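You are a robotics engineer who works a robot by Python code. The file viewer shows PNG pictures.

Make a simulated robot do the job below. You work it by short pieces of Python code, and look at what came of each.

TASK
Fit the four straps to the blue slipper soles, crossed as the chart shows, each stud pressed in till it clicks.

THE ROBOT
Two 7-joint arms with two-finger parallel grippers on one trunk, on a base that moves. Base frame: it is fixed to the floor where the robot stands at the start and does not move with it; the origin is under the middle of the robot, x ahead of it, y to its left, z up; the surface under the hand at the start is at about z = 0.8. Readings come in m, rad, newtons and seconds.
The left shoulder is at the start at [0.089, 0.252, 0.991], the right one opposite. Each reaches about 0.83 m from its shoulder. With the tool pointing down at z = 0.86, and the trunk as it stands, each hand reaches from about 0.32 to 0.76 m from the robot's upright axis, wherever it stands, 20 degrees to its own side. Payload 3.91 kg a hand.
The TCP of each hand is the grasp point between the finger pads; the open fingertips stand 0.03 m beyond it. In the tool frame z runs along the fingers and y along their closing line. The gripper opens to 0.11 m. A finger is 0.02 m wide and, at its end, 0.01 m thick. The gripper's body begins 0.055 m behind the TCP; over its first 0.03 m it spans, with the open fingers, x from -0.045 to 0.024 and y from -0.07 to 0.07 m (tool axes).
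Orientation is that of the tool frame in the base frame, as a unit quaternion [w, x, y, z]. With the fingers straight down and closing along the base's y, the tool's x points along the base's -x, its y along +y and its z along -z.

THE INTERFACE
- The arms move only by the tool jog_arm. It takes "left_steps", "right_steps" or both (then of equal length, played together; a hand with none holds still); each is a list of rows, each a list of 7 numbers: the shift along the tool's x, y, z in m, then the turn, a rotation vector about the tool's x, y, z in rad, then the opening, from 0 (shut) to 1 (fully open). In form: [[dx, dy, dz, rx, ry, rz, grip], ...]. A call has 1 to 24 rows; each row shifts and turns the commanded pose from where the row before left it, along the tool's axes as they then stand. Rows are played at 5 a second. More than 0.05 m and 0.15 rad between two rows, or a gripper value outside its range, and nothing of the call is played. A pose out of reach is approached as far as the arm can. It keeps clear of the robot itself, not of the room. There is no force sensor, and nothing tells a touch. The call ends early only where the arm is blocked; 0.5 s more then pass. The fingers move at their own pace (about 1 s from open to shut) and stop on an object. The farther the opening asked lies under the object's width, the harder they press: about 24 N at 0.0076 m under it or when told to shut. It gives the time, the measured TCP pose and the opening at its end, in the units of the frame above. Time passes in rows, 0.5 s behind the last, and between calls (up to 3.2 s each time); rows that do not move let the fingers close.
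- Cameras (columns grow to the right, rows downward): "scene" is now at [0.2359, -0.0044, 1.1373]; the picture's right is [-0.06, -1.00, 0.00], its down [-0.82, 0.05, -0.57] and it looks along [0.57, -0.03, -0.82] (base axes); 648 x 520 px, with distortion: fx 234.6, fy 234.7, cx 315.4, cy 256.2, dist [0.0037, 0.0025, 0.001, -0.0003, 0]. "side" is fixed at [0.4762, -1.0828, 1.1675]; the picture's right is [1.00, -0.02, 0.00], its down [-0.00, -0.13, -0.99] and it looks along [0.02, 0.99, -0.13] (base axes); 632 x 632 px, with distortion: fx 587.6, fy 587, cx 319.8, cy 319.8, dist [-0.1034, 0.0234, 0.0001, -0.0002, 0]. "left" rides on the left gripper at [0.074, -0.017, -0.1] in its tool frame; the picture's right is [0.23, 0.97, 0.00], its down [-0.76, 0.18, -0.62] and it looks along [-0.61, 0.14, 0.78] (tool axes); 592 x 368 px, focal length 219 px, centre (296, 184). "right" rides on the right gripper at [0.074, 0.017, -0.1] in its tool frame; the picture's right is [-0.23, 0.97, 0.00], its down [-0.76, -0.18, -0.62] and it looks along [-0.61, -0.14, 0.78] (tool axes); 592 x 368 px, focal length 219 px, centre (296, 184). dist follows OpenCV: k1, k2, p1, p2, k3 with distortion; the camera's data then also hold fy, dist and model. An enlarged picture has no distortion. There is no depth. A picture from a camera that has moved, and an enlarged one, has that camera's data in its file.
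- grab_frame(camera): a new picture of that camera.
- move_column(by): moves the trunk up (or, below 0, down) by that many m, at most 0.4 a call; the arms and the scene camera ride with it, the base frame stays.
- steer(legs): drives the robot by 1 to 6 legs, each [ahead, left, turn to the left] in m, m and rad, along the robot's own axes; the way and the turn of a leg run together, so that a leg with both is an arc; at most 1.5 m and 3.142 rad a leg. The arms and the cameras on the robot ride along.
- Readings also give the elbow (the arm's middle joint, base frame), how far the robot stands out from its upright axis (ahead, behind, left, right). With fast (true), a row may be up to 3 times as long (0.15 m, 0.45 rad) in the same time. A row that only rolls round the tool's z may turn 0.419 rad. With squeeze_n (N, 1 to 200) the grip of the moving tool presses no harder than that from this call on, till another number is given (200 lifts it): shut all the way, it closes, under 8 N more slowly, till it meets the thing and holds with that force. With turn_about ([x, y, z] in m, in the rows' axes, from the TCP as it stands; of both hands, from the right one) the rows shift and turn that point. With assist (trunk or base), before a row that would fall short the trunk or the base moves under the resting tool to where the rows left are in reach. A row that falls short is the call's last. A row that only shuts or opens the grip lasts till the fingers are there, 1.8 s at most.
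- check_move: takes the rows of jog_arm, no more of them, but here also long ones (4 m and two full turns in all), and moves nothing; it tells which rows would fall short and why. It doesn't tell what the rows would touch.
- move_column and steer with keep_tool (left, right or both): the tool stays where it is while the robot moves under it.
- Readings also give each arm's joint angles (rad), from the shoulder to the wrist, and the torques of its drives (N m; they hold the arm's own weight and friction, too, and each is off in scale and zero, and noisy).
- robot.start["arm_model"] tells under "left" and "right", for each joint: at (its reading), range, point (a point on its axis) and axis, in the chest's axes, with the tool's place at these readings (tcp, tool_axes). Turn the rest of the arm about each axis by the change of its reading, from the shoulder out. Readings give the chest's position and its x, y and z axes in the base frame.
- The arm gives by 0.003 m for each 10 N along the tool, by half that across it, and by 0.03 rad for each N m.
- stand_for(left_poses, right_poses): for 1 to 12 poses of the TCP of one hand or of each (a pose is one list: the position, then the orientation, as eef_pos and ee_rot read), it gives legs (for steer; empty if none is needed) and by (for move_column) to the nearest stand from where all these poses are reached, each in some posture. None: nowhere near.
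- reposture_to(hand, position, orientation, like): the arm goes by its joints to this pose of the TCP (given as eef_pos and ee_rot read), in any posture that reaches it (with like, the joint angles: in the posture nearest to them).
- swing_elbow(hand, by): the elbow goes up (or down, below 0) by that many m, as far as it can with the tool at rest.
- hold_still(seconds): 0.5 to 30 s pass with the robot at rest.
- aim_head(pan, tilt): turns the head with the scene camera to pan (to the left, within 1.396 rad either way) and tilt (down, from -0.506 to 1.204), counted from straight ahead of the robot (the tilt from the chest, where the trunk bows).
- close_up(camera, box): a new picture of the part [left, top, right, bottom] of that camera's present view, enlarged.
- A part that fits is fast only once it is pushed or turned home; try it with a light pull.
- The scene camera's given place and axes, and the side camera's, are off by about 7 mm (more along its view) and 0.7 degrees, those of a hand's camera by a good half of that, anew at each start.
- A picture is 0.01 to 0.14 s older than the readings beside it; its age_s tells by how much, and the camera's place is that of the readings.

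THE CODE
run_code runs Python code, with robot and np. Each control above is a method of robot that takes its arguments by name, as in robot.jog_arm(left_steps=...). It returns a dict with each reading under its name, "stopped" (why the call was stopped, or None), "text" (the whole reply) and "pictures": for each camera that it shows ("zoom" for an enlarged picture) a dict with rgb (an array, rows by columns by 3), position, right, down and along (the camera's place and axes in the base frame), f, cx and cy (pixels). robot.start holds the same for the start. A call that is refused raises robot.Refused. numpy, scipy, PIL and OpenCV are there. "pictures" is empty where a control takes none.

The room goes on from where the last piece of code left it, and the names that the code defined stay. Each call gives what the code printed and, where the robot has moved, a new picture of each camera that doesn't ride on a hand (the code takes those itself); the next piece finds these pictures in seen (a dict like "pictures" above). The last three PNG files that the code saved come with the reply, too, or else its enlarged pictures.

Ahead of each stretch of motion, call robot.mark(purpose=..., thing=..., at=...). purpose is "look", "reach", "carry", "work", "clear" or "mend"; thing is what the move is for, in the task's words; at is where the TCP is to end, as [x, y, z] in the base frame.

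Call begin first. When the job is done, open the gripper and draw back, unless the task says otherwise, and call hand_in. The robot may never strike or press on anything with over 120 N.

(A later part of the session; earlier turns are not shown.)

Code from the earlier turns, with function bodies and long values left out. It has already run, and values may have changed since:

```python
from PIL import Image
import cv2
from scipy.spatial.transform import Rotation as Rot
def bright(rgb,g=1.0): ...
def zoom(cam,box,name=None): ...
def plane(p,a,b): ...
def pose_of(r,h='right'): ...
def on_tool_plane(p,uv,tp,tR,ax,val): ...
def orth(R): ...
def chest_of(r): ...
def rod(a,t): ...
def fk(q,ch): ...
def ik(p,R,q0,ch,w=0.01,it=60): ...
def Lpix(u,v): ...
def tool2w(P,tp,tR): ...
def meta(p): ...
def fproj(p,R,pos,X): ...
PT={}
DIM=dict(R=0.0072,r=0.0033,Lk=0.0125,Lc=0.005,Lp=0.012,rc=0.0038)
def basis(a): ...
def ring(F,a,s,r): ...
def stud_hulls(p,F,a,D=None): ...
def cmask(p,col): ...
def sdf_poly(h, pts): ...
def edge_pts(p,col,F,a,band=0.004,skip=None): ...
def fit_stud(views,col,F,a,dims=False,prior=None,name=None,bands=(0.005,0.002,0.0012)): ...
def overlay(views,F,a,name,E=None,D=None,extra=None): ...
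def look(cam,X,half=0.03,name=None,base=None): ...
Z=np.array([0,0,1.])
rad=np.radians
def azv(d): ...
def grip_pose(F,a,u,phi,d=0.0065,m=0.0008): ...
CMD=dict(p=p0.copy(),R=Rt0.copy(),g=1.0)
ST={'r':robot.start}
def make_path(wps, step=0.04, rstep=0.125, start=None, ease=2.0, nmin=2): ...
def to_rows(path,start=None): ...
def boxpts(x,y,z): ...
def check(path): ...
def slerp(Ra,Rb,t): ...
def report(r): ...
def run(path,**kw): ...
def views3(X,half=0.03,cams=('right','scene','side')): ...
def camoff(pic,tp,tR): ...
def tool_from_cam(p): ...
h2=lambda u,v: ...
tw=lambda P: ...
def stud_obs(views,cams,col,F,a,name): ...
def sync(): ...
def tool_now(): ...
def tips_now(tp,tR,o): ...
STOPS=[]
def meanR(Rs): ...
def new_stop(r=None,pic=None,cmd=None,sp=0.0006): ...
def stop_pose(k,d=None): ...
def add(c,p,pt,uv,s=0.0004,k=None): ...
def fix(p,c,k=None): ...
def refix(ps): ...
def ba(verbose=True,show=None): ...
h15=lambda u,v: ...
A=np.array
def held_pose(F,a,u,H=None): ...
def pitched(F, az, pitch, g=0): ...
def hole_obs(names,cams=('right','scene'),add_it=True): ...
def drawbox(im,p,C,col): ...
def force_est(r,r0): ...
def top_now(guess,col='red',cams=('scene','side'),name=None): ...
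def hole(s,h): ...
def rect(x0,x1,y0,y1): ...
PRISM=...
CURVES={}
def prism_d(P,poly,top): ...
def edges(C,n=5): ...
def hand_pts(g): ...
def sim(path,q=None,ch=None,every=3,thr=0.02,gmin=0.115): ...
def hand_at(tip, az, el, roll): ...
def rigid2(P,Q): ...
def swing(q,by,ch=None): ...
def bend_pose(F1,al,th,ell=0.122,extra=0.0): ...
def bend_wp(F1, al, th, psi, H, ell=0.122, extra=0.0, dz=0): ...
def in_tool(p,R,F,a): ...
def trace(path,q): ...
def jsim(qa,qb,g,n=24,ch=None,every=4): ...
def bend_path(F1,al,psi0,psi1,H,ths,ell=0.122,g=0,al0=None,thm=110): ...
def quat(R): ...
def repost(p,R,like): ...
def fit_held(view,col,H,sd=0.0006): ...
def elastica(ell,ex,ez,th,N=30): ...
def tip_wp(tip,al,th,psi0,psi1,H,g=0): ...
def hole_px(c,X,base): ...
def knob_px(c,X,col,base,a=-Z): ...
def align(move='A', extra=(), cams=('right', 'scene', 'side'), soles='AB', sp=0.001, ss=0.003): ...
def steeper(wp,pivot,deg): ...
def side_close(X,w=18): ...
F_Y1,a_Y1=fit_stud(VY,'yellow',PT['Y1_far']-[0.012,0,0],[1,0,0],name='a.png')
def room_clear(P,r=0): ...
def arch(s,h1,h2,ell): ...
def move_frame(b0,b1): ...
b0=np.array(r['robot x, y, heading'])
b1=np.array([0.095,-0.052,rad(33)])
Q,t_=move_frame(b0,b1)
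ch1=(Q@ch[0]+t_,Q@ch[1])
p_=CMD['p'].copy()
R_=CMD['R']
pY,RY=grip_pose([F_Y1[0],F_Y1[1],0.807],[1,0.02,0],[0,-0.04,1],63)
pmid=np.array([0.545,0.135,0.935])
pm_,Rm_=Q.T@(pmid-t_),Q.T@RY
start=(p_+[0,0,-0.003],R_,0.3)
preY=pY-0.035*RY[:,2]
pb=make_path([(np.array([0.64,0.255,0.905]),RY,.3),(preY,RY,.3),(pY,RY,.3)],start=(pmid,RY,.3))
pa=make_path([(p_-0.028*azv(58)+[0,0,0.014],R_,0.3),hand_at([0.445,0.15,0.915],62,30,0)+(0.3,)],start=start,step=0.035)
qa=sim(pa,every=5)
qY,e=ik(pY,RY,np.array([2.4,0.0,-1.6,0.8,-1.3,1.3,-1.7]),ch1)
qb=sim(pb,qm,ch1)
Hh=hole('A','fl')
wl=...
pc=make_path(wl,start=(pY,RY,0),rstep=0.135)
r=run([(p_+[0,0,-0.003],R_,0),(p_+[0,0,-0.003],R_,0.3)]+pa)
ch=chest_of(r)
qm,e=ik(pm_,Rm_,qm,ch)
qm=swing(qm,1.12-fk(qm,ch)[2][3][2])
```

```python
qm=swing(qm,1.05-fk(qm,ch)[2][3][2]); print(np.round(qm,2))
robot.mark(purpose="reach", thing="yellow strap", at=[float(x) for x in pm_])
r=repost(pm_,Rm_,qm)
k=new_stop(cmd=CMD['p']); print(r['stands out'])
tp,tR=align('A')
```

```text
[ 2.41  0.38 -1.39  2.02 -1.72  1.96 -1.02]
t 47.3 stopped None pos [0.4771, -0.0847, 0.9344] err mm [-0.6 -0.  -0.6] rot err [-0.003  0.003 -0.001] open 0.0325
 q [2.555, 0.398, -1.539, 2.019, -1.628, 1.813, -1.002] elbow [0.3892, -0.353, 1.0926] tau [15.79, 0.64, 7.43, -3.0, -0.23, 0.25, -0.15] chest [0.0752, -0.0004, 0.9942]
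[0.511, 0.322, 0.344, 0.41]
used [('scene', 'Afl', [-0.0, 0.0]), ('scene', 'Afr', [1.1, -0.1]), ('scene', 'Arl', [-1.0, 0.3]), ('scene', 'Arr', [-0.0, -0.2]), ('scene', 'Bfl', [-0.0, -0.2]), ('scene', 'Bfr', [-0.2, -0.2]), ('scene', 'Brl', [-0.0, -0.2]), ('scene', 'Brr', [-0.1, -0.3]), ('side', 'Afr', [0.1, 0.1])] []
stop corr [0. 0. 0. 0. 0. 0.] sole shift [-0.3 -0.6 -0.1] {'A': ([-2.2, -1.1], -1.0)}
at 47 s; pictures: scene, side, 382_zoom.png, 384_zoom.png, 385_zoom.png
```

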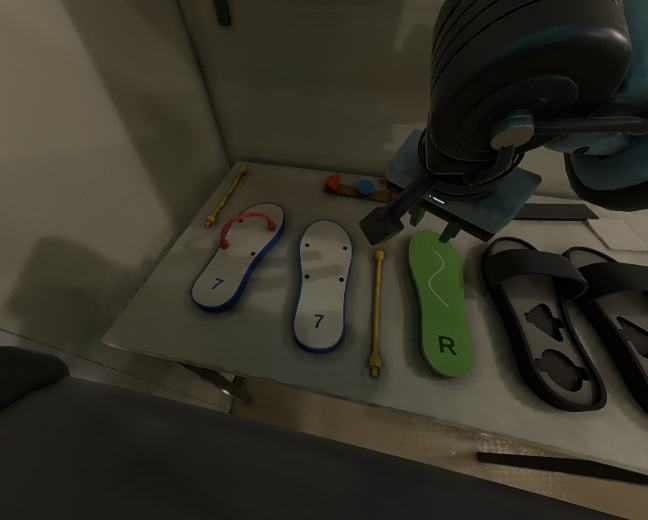

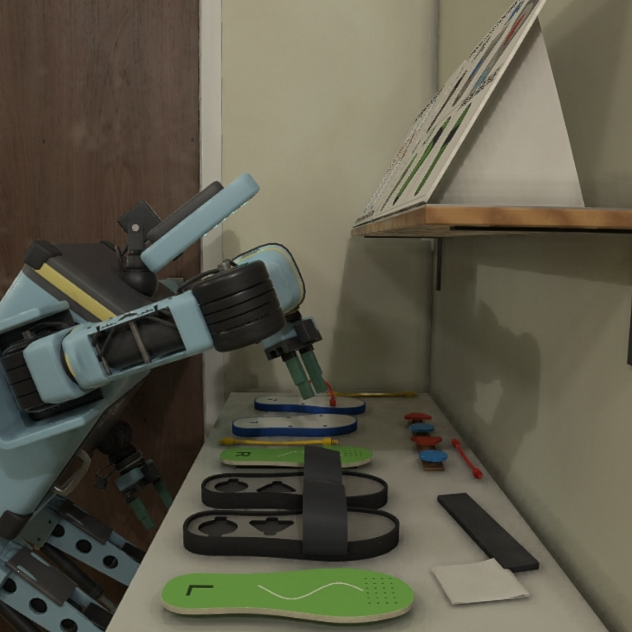

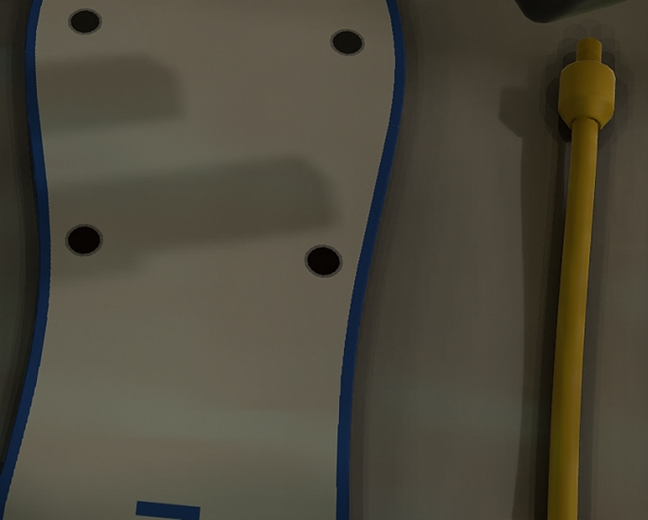

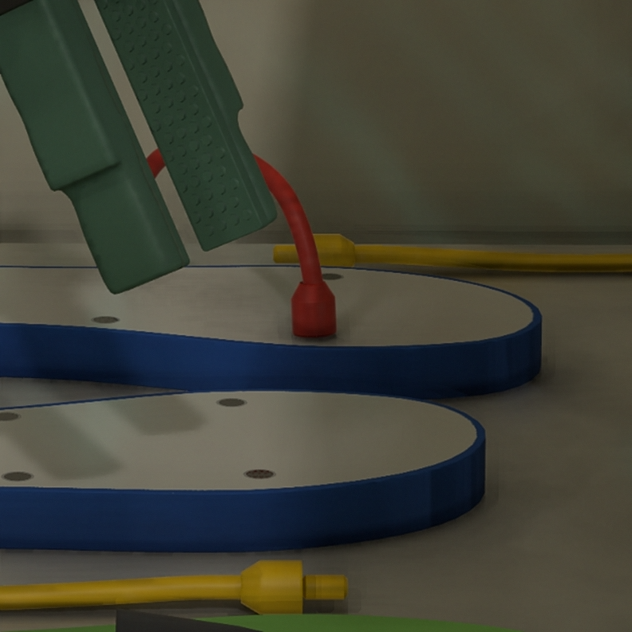

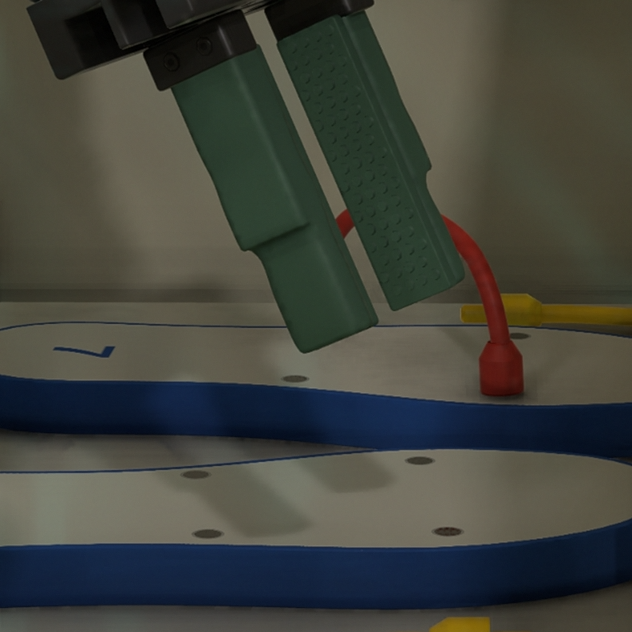

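```python
robot.mark(purpose="reach", thing="yellow strap", at=[float(x) for x in pmid])
r=robot.steer(legs=[[0.078,-0.081,0.575]]); ST['r']=r; print(r['text'])
```

```text
time_s: 49.4
left_eef_pos: [0.0927, 0.1789, 0.5597]
left_ee_rot: [0.289, -0.202, 0.936, 0.017]
left_opening: 0.1098
left_joint angles: [-0.733, 0.12, -0.157, 2.454, -0.052, -0.504, 0.002]
left_joint torques: [-6.52, -0.17, -0.48, 6.51, 0.12, 0.77, 0.0]
left_elbow: [-0.2532, 0.0666, 0.8871]
right_eef_pos: [0.5423, 0.1352, 0.9349]
right_ee_rot: [0.233, -0.005, 0.972, 0.021]
right_opening: 0.0325
right_joint angles: [2.555, 0.396, -1.541, 2.019, -1.628, 1.813, -1.002]
right_joint torques: [15.13, 0.64, 7.59, -2.41, -0.4, 0.1, -0.1]
right_elbow: [0.615, -0.137, 1.0897]
trunk travel left (down, up): [-0.242, 0.273]
robot x, y, heading: [0.0936, -0.0515, 0.575]
stands out: [0.51, 0.322, 0.344, 0.409]
chest position: [0.1578, -0.0128, 0.9953]
chest axes: [[0.6739, 0.4357, -0.5968], [-0.5431, 0.8397, -0.0002], [0.501, 0.3242, 0.8024]]
head pan, tilt: [0.201, 0.902]
at 49 s; pictures: scene, side
```

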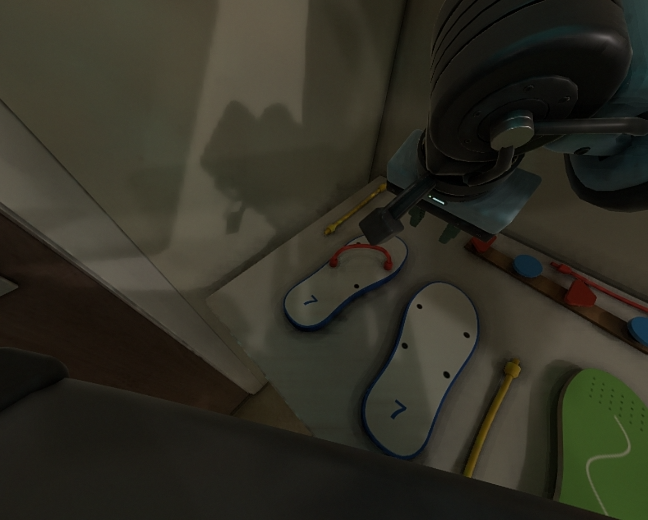

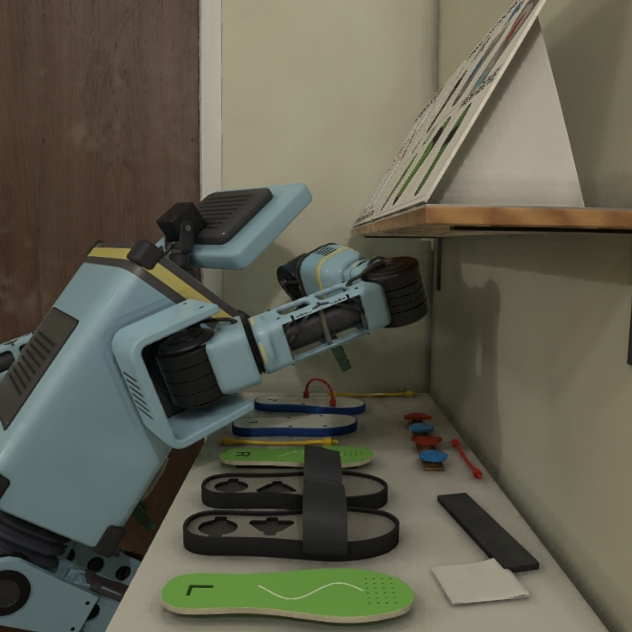

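```python
Q,t_=move_frame(b0,np.array(r['robot x, y, heading'])); CMD['p'],CMD['R']=Q@CMD['p']+t_,Q@CMD['R']
k=new_stop(cmd=CMD['p']); print(CMD['p'],stop_pose(k)[0],Rot.from_matrix(stop_pose(k)[1]@CMD['R'].T).as_rotvec())
hole_obs(['B_fl','B_fr','B_rl','B_rr'],('scene',),add_it=False)
CMD['p'],CMD['R']=stop_pose(k)
pY,RY=grip_pose([F_Y1[0],F_Y1[1],0.807],[1,0.02,0],[0,-0.025,1],63)
preY=pY-0.03*RY[:,2]
pb=make_path([(np.array([0.60,0.185,0.905]),RY,.3),(np.array([0.665,0.27,0.875]),RY,.3),(preY,RY,.3)]); print(len(pb)); qb=sim(pb,every=2); print(robot.check_move(right_steps=to_rows(pb+[(pY,RY,.3)]))['text'])
Image.fromarray(cv2.resize(bright(robot.grab_frame(camera='right')['pictures']['right']['rgb']),None,fx=1.5,fy=1.5)).save('c.png')
```

```text
[0.54377906 0.13506852 0.935     ] [0.54281618 0.13480693 0.9351899 ] [-0.0014585   0.00095092 -0.00015917]
B_fl scene area ratio 1.12 off mm [-0.3 -0.3] True
B_fr scene area ratio 1.14 off mm [-0.1 -0.3] True
B_rl scene area ratio 1.11 off mm [-0.3 -0.3] True
B_rr scene area ratio 1.10 off mm [-0.3 -0.3] True
8
0 [0.55  0.14  0.931] [ 2.54  0.39 -1.55  1.99 -1.65  1.8  -1.03] el [ 0.62 -0.14  1.09] wr [0.46 0.13 1.1 ] 
2 [0.597 0.182 0.906] [ 2.48  0.34 -1.62  1.78 -1.75  1.73 -1.18] el [ 0.61 -0.11  1.07] wr [0.51 0.18 1.08] 
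4 [0.644 0.242 0.886] [ 2.43  0.2  -1.66  1.44 -1.82  1.63 -1.36] el [ 0.6  -0.07  1.05] wr [0.56 0.24 1.05] 
6 [0.684 0.292 0.863] [ 2.37  0.04 -1.68  1.07 -1.86  1.54 -1.54] el [ 0.58 -0.02  1.03] wr [0.6  0.29 1.03] 
7 [0.689 0.298 0.858] [ 2.35  0.01 -1.69  1.01 -1.86  1.52 -1.58] el [ 0.57 -0.01  1.03] wr [0.6  0.29 1.03] 
{('wrist', 'left'): (0.032, 7), ('fore', 'shelf'): (0.038, 0), ('finger', 'Y1'): (0.015, 7)}
every row is in reach
at 49 s; pictures: scene, side, c.png
```

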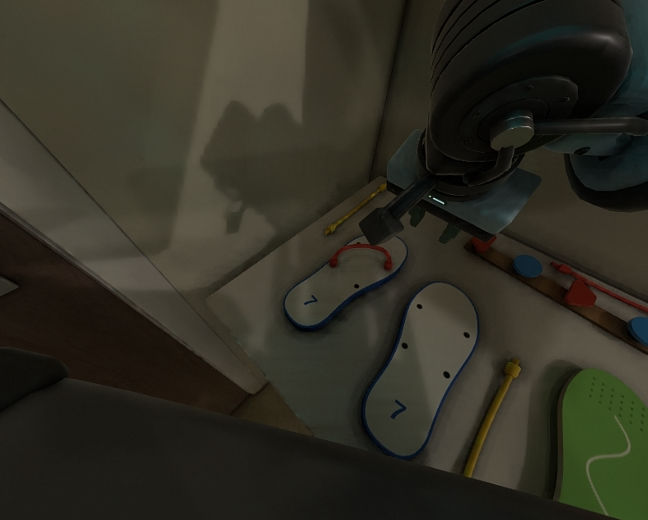

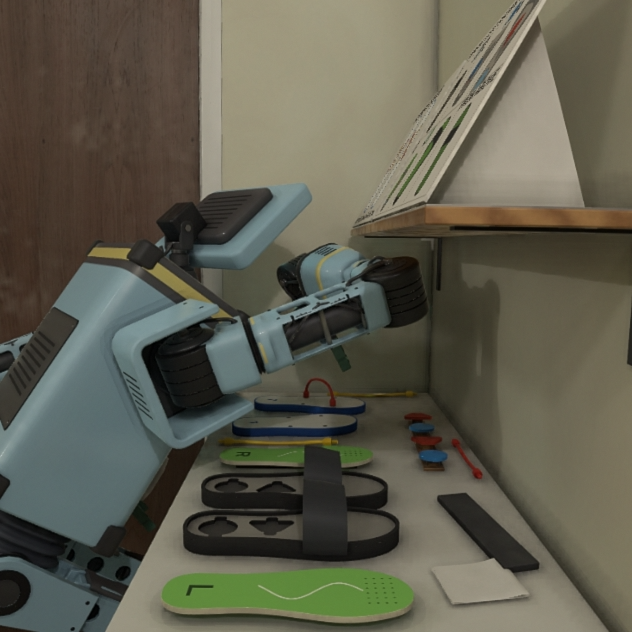

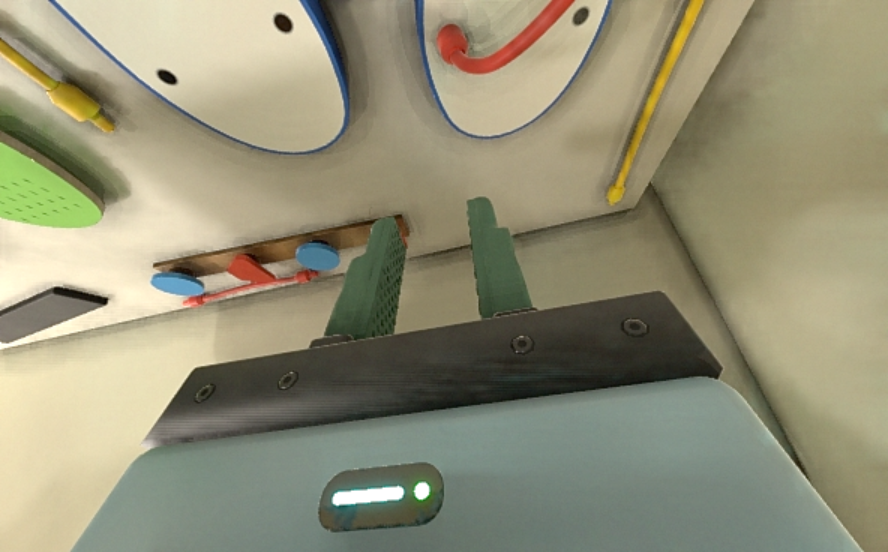

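```python
hole_obs(['B_fl','B_fr','B_rl','B_rr'],('scene','right'))
robot.mark(purpose="reach", thing="yellow strap", at=[float(x) for x in preY])
r=run(pb)
k=new_stop(cmd=CMD['p']); tp,tR=stop_pose(k)
V=views3(F_Y1+[-0.005,0,0.01],0.03); overlay(V,F_Y1,a_Y1,'a.png',extra=tips_now(tp,tR,r['right_opening']))
```

```text
B_fl scene area ratio 1.12 off mm [-0.3 -0.3] True
B_fl right area ratio 1.05 off mm [1.9 1.1] True
B_fr scene area ratio 1.13 off mm [-0.1 -0.3] True
B_fr right area ratio 1.06 off mm [1.9 1.6] True
B_rl scene area ratio 1.11 off mm [-0.2 -0.3] True
B_rr scene area ratio 1.11 off mm [-0.3 -0.3] True
t 51.4 stopped None pos [0.6904, 0.2968, 0.8569] err mm [ 0.9 -1.4 -1.6] rot err [-0.003 -0.002 -0.   ] open 0.0325
 q [2.351, 0.005, -1.731, 1.004, -1.833, 1.487, -1.567] elbow [0.5702, -0.0145, 1.0381] tau [21.41, 0.85, 6.4, -1.74, -0.46, -0.16, -0.08] chest [0.1569, -0.0147, 1.0034]
at 51 s; pictures: scene, side, a.png
```

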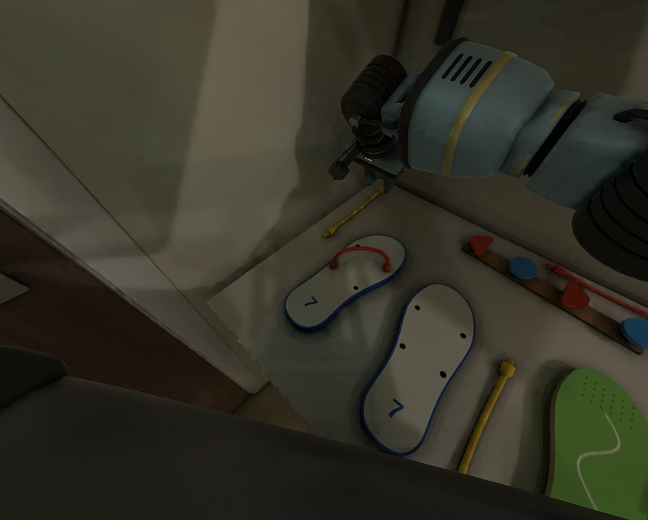

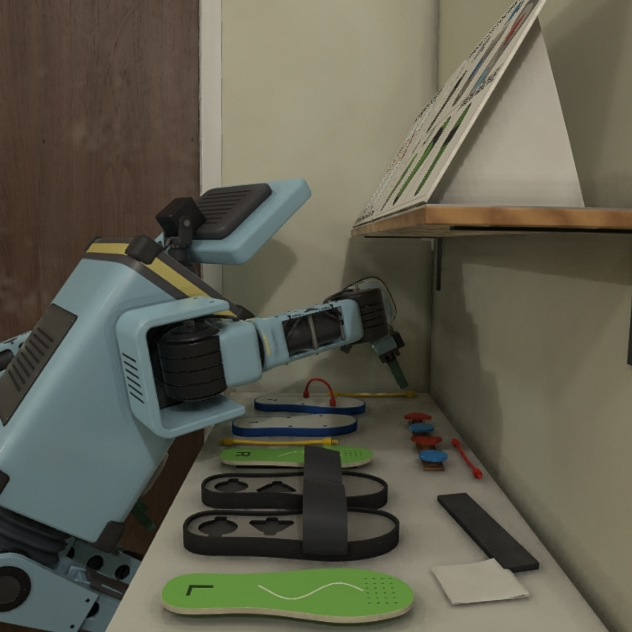

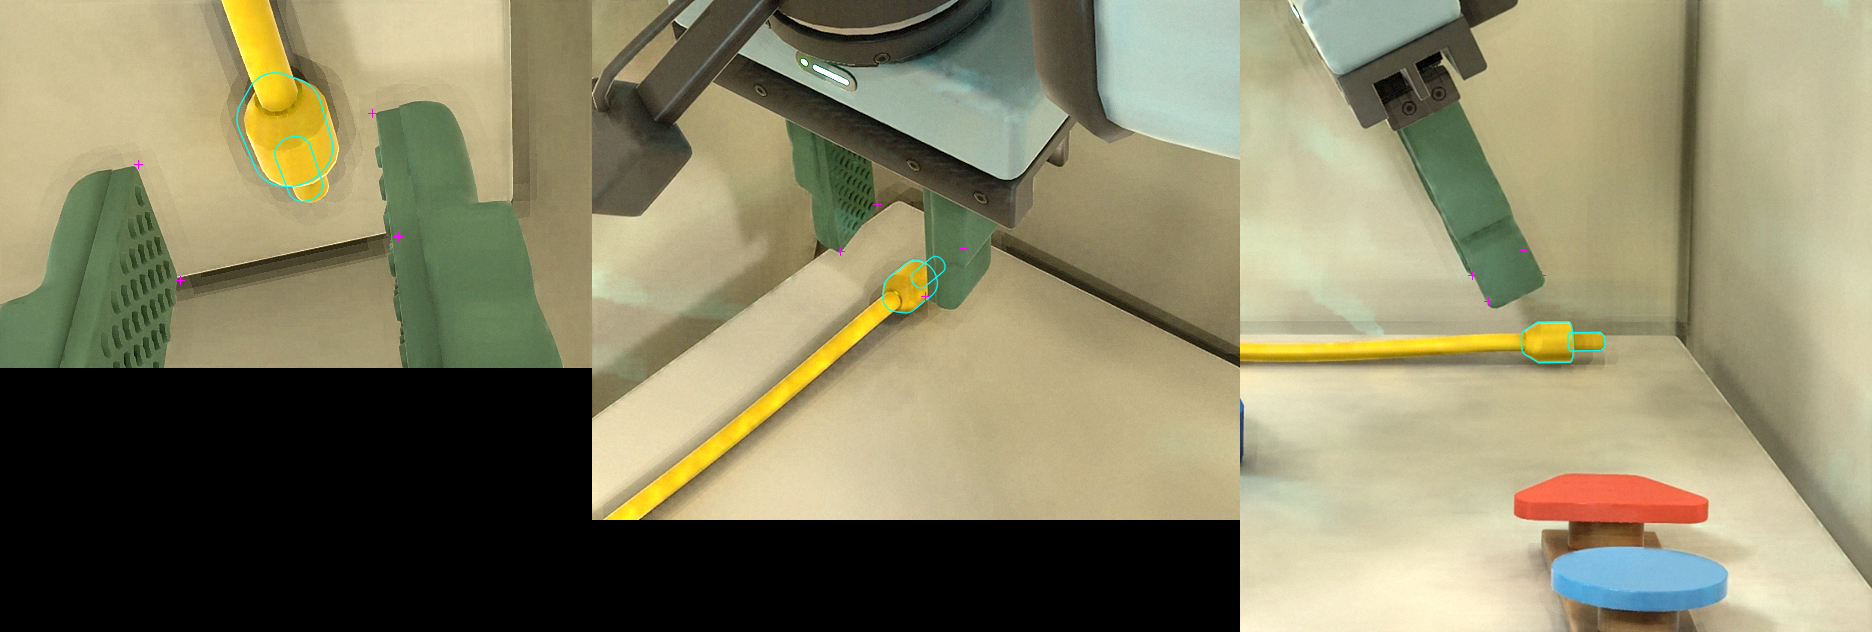

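```python
stud_obs(V,['right','scene','side'],'yellow',F_Y1,a_Y1,'Y1_F')
h=r['right_opening']/2+.0003
add('scene',V[1]['raw'],A([.01,h,.03]),(839-592,251),.0005); add('side',V[2]['raw'],A([-.01,-h-.004,.03]),(1545-1240,283),.0008)
add('right',V[0]['raw'],A([.01,h,.03]),(376,112),.0003); add('right',V[0]['raw'],A([.01,-h,.03]),(137,165),.0003)
ba(show=('Y1_F','B_'))
CMD['p'],CMD['R']=stop_pose(k); F_Y1=PT['Y1_F']
pY,RY=grip_pose([F_Y1[0],F_Y1[1],PT['zt']+0.007],[1,0.02,0],[0,-0.02,1],63,d=0.0062,m=0.0005)
robot.mark(purpose="reach", thing="yellow strap", at=[float(x) for x in pY])
r=run(make_path([(pY,RY,0.27)],step=0.015)+[(pY,RY,0.27),(pY,RY,0.0)])
k=new_stop(cmd=CMD['p']); tp,tR=stop_pose(k)
V=views3(F_Y1+[-0.005,0,0.003],0.022)
F,a=fit_stud(V[1:],'yellow',F_Y1,a_Y1); print(F,a,in_tool(tp,tR,F,a))
HELD=fit_held(V[0],'yellow',in_tool(tp,tR,F,np.array([1,.02,0])),sd=0.00005); print(HELD)
overlay(V,tp+tR@HELD['F'],tR@HELD['a'],'a.png',extra=tips_now(tp,tR,r['right_opening']))
```

```text
scene [-5.5  2.3 -6.7 -3.8  5.8 -1.1]
side [ 2.3 -2.5  8.6 -6.2 -0.5 -7.2]
right [ 3.6  0.  -5.  -4.1  2.2  6.4]
stop 9 [0.475  0.1216 0.9706] [-0.3 -0.8 -0.5 -0.  -0.  -0. ]
stop 18 [0.5413 0.1338 0.9354] [-1.5 -1.   0.2 -0.5  0.5 -0.2]
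stop 19 [0.6899 0.2974 0.8573] [ 0.1 -0.2 -0.2  0.   0.1 -0.1]
B_fl [0.5017 0.0876 0.8176]
B_fr [0.5084 0.0202 0.8176]
B_rl [0.436  0.0732 0.8176]
B_rr [0.4415 0.0177 0.8176]
Y1_F [0.7265 0.3009 0.8066]
zs 0.8177 zt 0.7999
rms 0.60 big [('side', 0, 'A_rl', [-0.0, 1.1]), ('right', 1, 'tool', [0.6, 0.9])]
t 53.0 stopped None pos [0.7039, 0.3004, 0.8336] err mm [0.4 0.5 1.6] rot err [ 0.004 -0.001  0.   ] open 0.0126
 q [2.309, -0.01, -1.749, 0.937, -1.852, 1.438, -1.599] elbow [0.5692, -0.0106, 1.0194] tau [21.08, 0.0, 6.1, -1.75, -0.37, -0.14, -0.13] chest [0.1569, -0.0148, 1.0034]
[0.70580214 0.19036224 0.8358961 ] [0.99469165 0.10247831 0.00931267] {'F': array([-0.00246733, -0.10971399, -0.00506714]), 'a': array([-0.89069328,  0.08317882,  0.44693038])}
{'F': array([-1.03373634e-01,  9.99990968e-05,  6.05381646e-02]), 'a': array([-8.90521512e-01,  5.53997117e-05,  4.54941133e-01])}
at 53 s; pictures: scene, side, a.png
```

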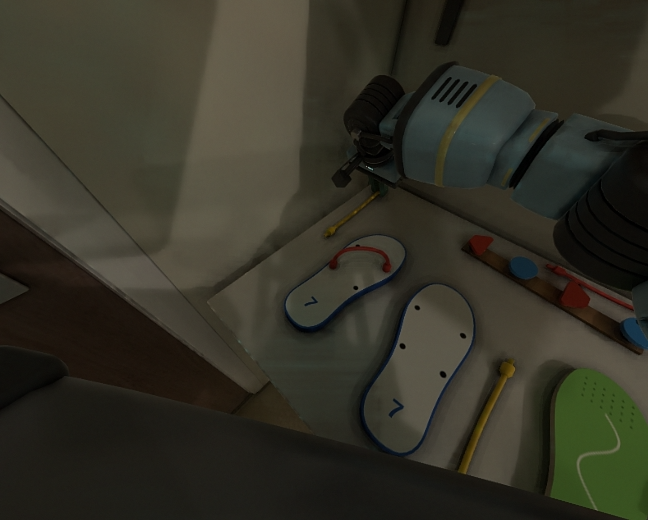

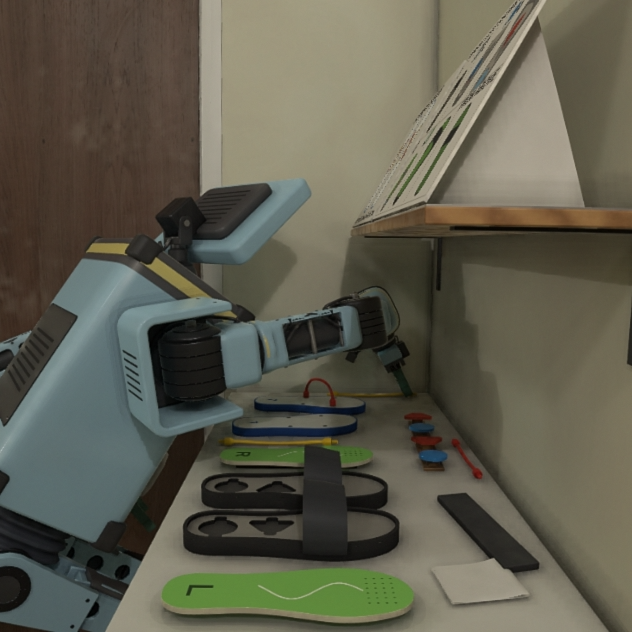

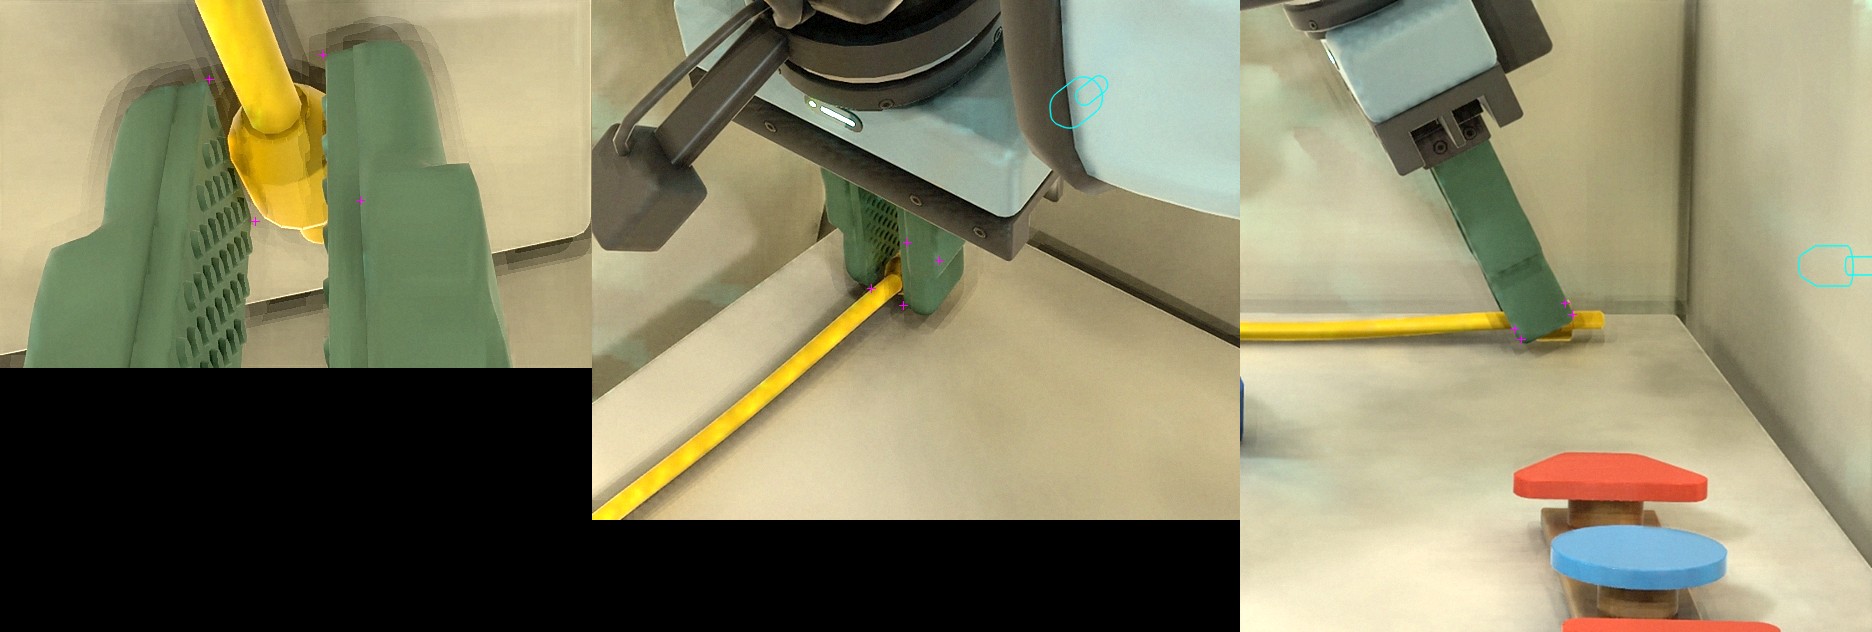

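```python
H_=in_tool(tp,tR,F_Y1,np.array([1,.02,0])/np.hypot(1,.02)); print(H_)
HELD=fit_held(V[0],'yellow',H_,sd=0.00005); print(HELD); HELD['F'][1]=0.0002
overlay(V,tp+tR@HELD['F'],tR@HELD['a'],'a.png')
PRISM.pop('Y1',None); CMD['p'],CMD['R']=tp,tR
Hh=hole('A','fl')
wl=[pitched([0.715,0.295,0.838],181,5),pitched([0.665,0.255,0.862],174,24),pitched([0.612,0.218,0.872],155,52),pitched([0.575,0.214,0.870],137,78),pitched(Hh+[0.008,-0.002,0.036],132,89),pitched(Hh+[0,0,0.021],131,90)]
pc=make_path(wl,rstep=0.13); print(len(pc)); qc=sim(pc,every=2)
q_=swing(np.array(r['right_joint angles']),0.07); qc=sim(pc,q_,every=4)
```

```text
{'F': array([-0.00826101, -0.00042226,  0.03389163]), 'a': array([-8.90521431e-01,  4.02302151e-04,  4.54941116e-01])}
{'F': array([-7.79598085e-03,  9.03459681e-06,  3.42406021e-02]), 'a': array([-8.92862189e-01,  3.80312398e-04,  4.50329842e-01])}
17
0 [0.702 0.299 0.843] [ 2.32 -0.01 -1.73  0.92 -1.83  1.46 -1.62] el [ 0.57 -0.01  1.03] wr [0.62 0.29 1.01] 
2 [0.68  0.281 0.883] [ 2.37  0.03 -1.63  0.92 -1.66  1.6  -1.67] el [ 0.57 -0.02  1.04] wr [0.63 0.28 1.07] 
4 [0.653 0.253 0.897] [ 2.35  0.12 -1.53  1.01 -1.5   1.7  -1.55] el [ 0.59 -0.05  1.04] wr [0.65 0.25 1.09] 
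6 [0.636 0.233 0.903] [ 2.31  0.21 -1.44  1.08 -1.36  1.73 -1.4 ] el [ 0.61 -0.07  1.03] wr [0.67 0.22 1.09] 
8 [0.622 0.217 0.906] [ 2.25  0.32 -1.36  1.19 -1.23  1.68 -1.23] el [ 0.62 -0.1   1.01] wr [0.69 0.19 1.08] 
10 [0.61  0.207 0.905] [ 2.17  0.43 -1.28  1.31 -1.14  1.56 -1.08] el [ 0.63 -0.14  0.99] wr [0.7  0.15 1.06] 
12 [0.598 0.2   0.901] [ 2.05  0.54 -1.21  1.46 -1.07  1.37 -0.97] el [ 0.64 -0.18  0.96] wr [0.7  0.11 1.03] 
14 [0.574 0.203 0.888] [ 1.9   0.62 -1.15  1.62 -1.03  1.13 -0.93] el [ 0.63 -0.21  0.92] wr [0.69 0.09 0.99] 
16 [0.554 0.208 0.861] [ 1.8   0.64 -1.15  1.7  -1.05  0.99 -0.92] el [ 0.63 -0.22  0.89] wr [0.66 0.08 0.95] 
{('finger', 'table'): (0.011, 0), ('wrist', 'back'): (0.031, 11), ('wrist', 'left'): (0.03, 0), ('fore', 'back'): (0.027, 11), ('fore', 'table'): (0.035, 16), ('upper', 'table'): (0.038, 16), ('fore', 'band'): (0.037, 16), ('upper', 'band'): (-0.005, 16), ('fore', 'sandal'): (0.016, 16), ('fore', 'rack'): (0.022, 16), ('upper', 'sandal'): (0.019, 16), ('upper', 'rack'): (0.031, 16), ('fore', 'insole'): (0.034, 16), ('upper', 'insole'): (0.037, 16)}
0 [0.702 0.299 0.843] [ 2.58 -0.14 -2.34  0.92 -1.21  1.15 -1.64] el [0.53 0.01 1.09] wr [0.62 0.29 1.01] 
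4 [0.653 0.253 0.897] [ 2.65  0.03 -2.16  1.01 -0.9   1.39 -1.67] el [ 0.56 -0.04  1.12] wr [0.65 0.25 1.09] 
8 [0.622 0.217 0.906] [ 2.63  0.27 -2.06  1.19 -0.65  1.36 -1.46] el [ 0.6  -0.1   1.11] wr [0.69 0.19 1.08] 
12 [0.598 0.2   0.901] [ 2.54  0.53 -1.98  1.46 -0.47  1.05 -1.31] el [ 0.63 -0.18  1.08] wr [0.7  0.11 1.03] 
16 [0.554 0.208 0.861] [ 2.34  0.66 -1.89  1.7  -0.36  0.69 -1.39] el [ 0.64 -0.22  1.02] wr [0.66 0.08 0.95] 
{('finger', 'table'): (0.011, 0), ('wrist', 'back'): (0.031, 11), ('wrist', 'left'): (0.03, 0), ('fore', 'back'): (0.029, 11), ('fore', 'shelf'): (0.008, 5), ('upper', 'shelf'): (0.011, 5)}
at 53 s; pictures: a.png
```

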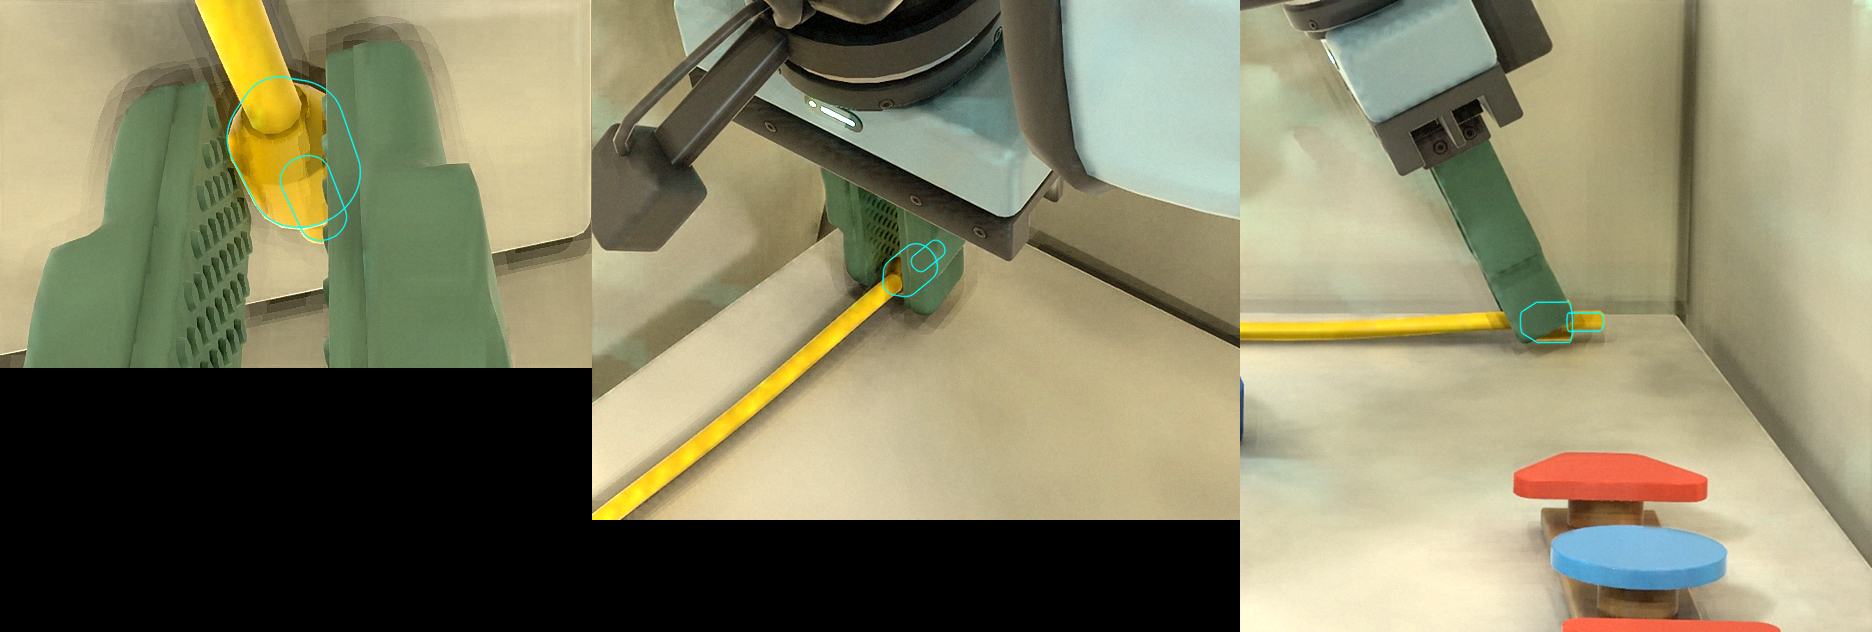

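```python
q_=swing(np.array(r['right_joint angles']),0.045); sim(pc,q_,every=8); print(robot.check_move(right_steps=to_rows(pc))['text'])
robot.mark(purpose="carry", thing="yellow strap", at=[float(x) for x in pc[-1][0]])
r=robot.swing_elbow(hand='right',by=0.045); ST['r']=r; report(r)
q_=sim(pc,every=0); ez=fk(q_,chest_of(r))[2][3][2]; print(ez)
assert ez>0.94 and r['right_elbow'][2]<1.08
r=run(pc)
k=new_stop(cmd=CMD['p']); tp,tR=align('A')
Fh,ah=tp+tR@HELD['F'],tR@HELD['a']; Hh=hole('A','fl')
V=views3(Hh+[0,0,0.012],0.022); overlay(V,Fh,ah,'a.png',extra=list(ring(Hh,Z,0,0.0039)[::6]))
print('tip-hole',np.round((Fh+ah*DIM['Lp']-Hh)*1000,1))
```

```text
0 [0.702 0.299 0.843] [ 2.49 -0.07 -2.1   0.92 -1.46  1.27 -1.61] el [ 0.55 -0.    1.07] wr [0.62 0.29 1.01] 
8 [0.622 0.217 0.906] [ 2.49  0.32 -1.79  1.19 -0.89  1.46 -1.35] el [ 0.61 -0.11  1.08] wr [0.69 0.19 1.08] 
16 [0.554 0.208 0.861] [ 2.15  0.69 -1.63  1.7  -0.65  0.76 -1.18] el [ 0.64 -0.23  0.98] wr [0.66 0.08 0.95] 
{('finger', 'table'): (0.011, 0), ('wrist', 'back'): (0.031, 11), ('wrist', 'left'): (0.03, 0), ('fore', 'back'): (0.028, 12), ('fore', 'shelf'): (0.037, 4)}
every row is in reach
t 54.2 stopped None pos [0.7048, 0.3005, 0.8334] err mm [1.  0.3 0.3] rot err [-0.001 -0.    -0.003] open 0.0126
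 q [2.477, -0.066, -2.101, 0.946, -1.503, 1.255, -1.574] elbow [0.552, -0.0, 1.0621] tau [20.38, 1.75, 5.33, -4.36, -0.41, -0.01, -0.15] chest [0.1572, -0.014, 1.0011]
{('finger', 'table'): (0.011, 0), ('wrist', 'back'): (0.031, 11), ('wrist', 'left'): (0.03, 0), ('fore', 'back'): (0.028, 12), ('fore', 'shelf'): (0.039, 4)}
0.9719330909469655
t 58.0 stopped None pos [0.5493, 0.2076, 0.8609] err mm [-4.4 -0.1  0. ] rot err [-0.003  0.003  0.003] open 0.0126
 q [2.142, 0.689, -1.62, 1.714, -0.667, 0.763, -1.157] elbow [0.6429, -0.2231, 0.9699] tau [18.04, -0.68, 8.96, -0.07, 0.55, -0.39, -0.09] chest [0.1565, -0.0131, 1.0027]
used [('right', 'Arl', [-0.1, -0.4]), ('right', 'Arr', [-0.1, 0.3]), ('right', 'Brl', [0.1, 0.0]), ('right', 'Brr', [0.0, -0.0]), ('scene', 'Afr', [0.9, 0.2]), ('scene', 'Arl', [-1.1, -0.1]), ('scene', 'Arr', [-0.0, -0.2]), ('scene', 'Bfl', [-0.2, -0.1]), ('scene', 'Bfr', [-0.3, -0.1]), ('scene', 'Brl', [-0.2, -0.1]), ('scene', 'Brr', [-0.3, -0.2]), ('side', 'Afr', [0.3, 0.2])] []
stop corr [-0.5 -0.3  0.7  0.5  0.1  0.4] sole shift [0.3 0.1 0.2] {'A': ([-1.9, -1.0], -0.8)}
tip-hole [-3.4 -0.7  9.7]
at 60 s; pictures: scene, side, a.png
```

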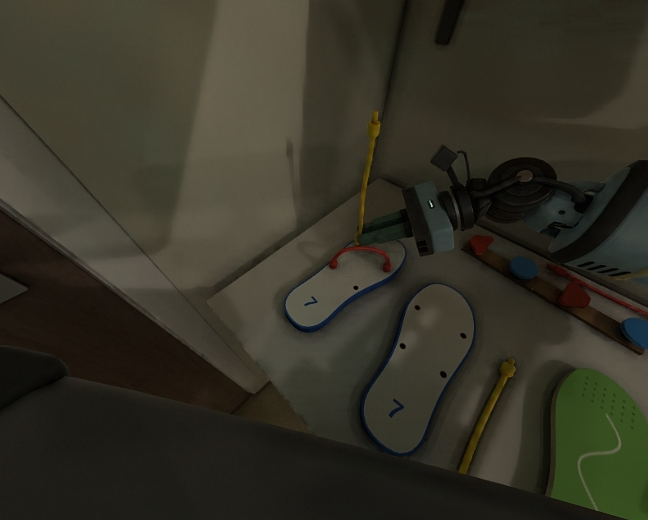

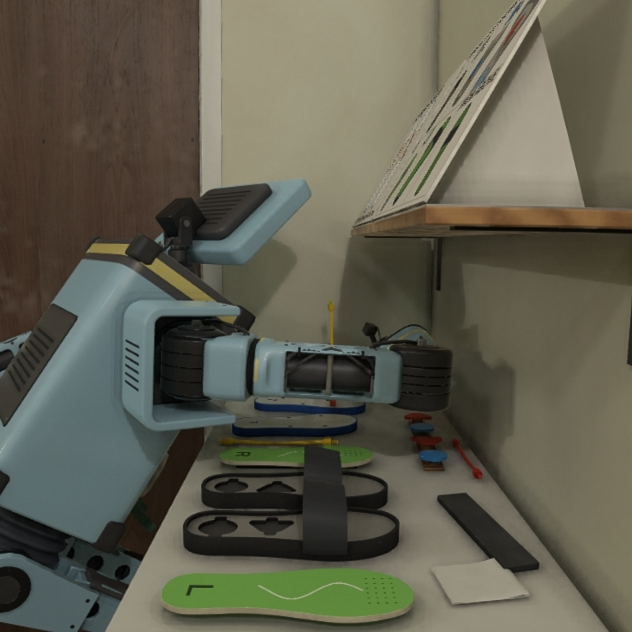

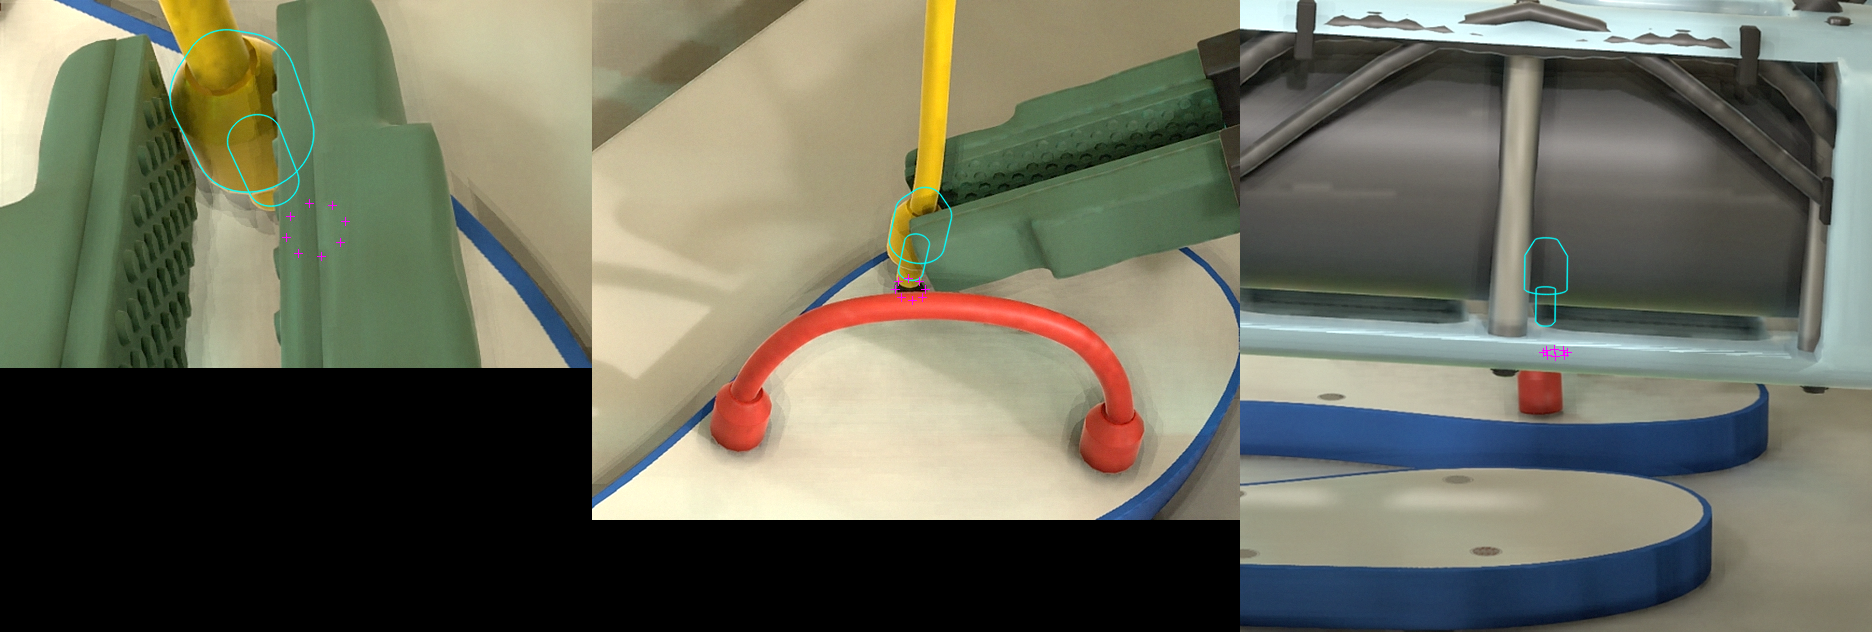

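```python
Ft,at=top_now(Fh+[0,0,0.195],'yellow',name='b.png'); print('top-F',Ft-Fh)
def pin_now(H,col,Hh,cams=('right','scene'),name='a.png',sa=0.004):
    tp,tR=stop_pose(len(STOPS)-1); Fh,ah=tp+tR@H['F'],tR@H['a']
    Vz=[look(c,Fh+ah*0.004,0.014) if c!='side' else side_close(Fh,14) for c in cams]
    F,a=fit_stud(Vz,col,Fh,ah,prior=lambda FF,aa:np.r_[(aa-ah)/sa,(tR.T@(FF-tp)-H['F'])/[0.001,0.0002,0.001]],bands=(0.0025,0.0012))
    print('in tool',{k:np.round(v,4) for k,v in in_tool(tp,tR,F,a).items()},'a',np.round(a,3),'tip-hole',np.round((F+a*DIM['Lp']-Hh)*1000,1))
    overlay(Vz,F,a,name,extra=list(ring(Hh,Z,0,0.0039)[::6])+tips_now(tp,tR,ST['r']['right_opening'])); return F,a
F,a=pin_now(HELD,'yellow',Hh)
```

```text
top [0.5246 0.2359 1.0311] [-0.054  0.069  0.996]
top-F [-0.00826082  0.00810804  0.19209537]
in tool {'F': array([-0.0094,  0.0003,  0.0355]), 'a': array([-0.8971,  0.0192,  0.4415])} a [ 0.018  0.002 -1.   ] tip-hole [-3.4 -0.3  7.7]
at 60 s; pictures: b.png, a.png
```

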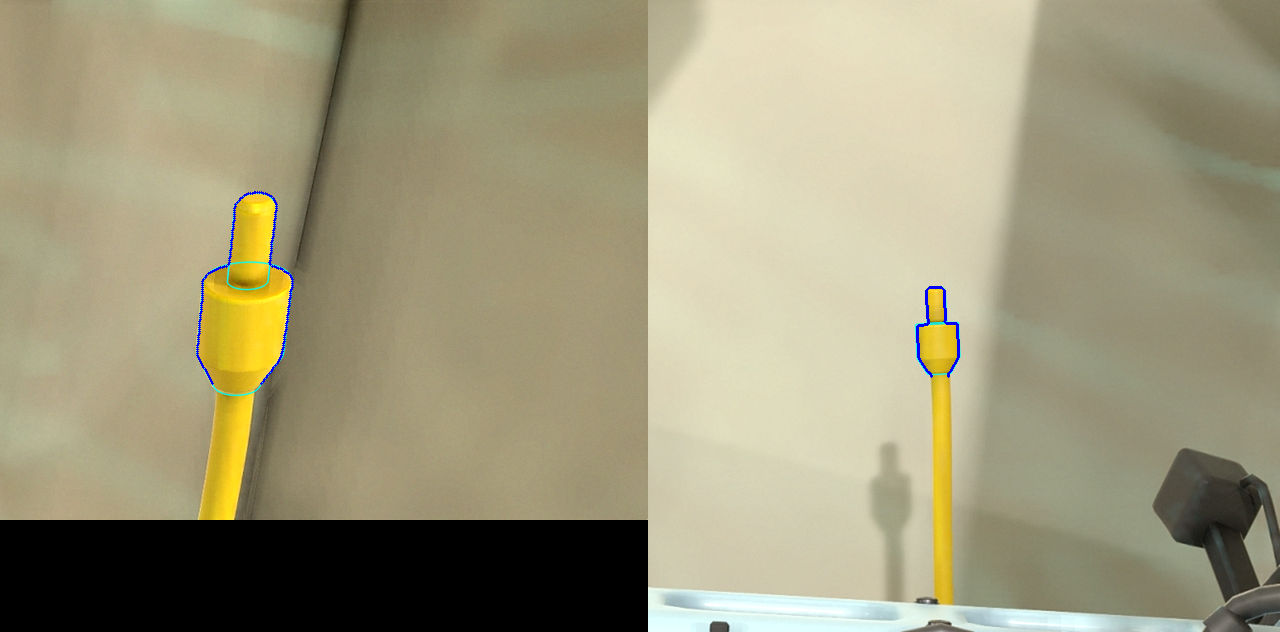

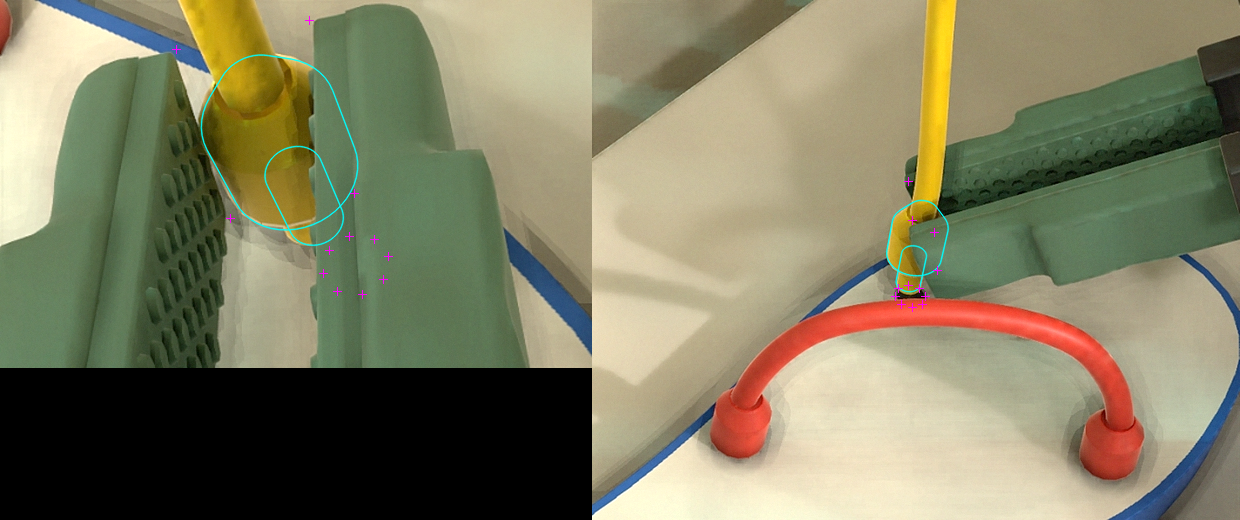

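```python
HELD=in_tool(tp,tR,F,a); CMD['p'],CMD['R']=tp,tR; r_free=ST['r']; R_=tR
d=np.array([0.0034,0.0003,0]); z0=0.0075
robot.mark(purpose="work", thing="yellow strap's stud", at=[float(x) for x in tp+d+[0,0,-z0-0.0118]])
r=run([(tp+d*0.7+[0,0,-0.001],R_,0),(tp+d+[0,0,-0.004],R_,0),(tp+d+[0,0,-0.008],R_,0),(tp+d+[0,0,-0.0135],R_,0)]); Fe=force_est(r,r_free); print('F',Fe)
Ft2,at=top_now(Ft+d+[0,0,-0.013],'yellow'); print('top moved',np.round((Ft2-Ft)*1000,1))
k=new_stop(cmd=CMD['p']); tp,tR=stop_pose(k)
F,a=pin_now(HELD,'yellow',Hh)
```

```text
t 61.3 stopped None pos [0.5556, 0.2087, 0.8492] err mm [1.6 1.1 1.3] rot err [ 0.002 -0.     0.002] open 0.0126
 q [2.114, 0.686, -1.613, 1.689, -0.668, 0.773, -1.187] elbow [0.64, -0.2242, 0.9638] tau [16.09, 0.29, 8.02, -0.12, 0.35, -0.25, -0.17] chest [0.1563, -0.0132, 1.0027]
F [-0.5184166   0.78225572  2.35383233]
top [0.5298 0.233  1.0117] [0.328 0.179 0.928]
top moved [  5.2  -2.9 -19.4]
in tool {'F': array([-0.0078,  0.0012,  0.0338]), 'a': array([-0.8744,  0.1053,  0.4737])} a [ 0.056  0.091 -0.994] tip-hole [ 2.3  1.7 -2.7]
at 63 s; pictures: scene, side, a.png
```

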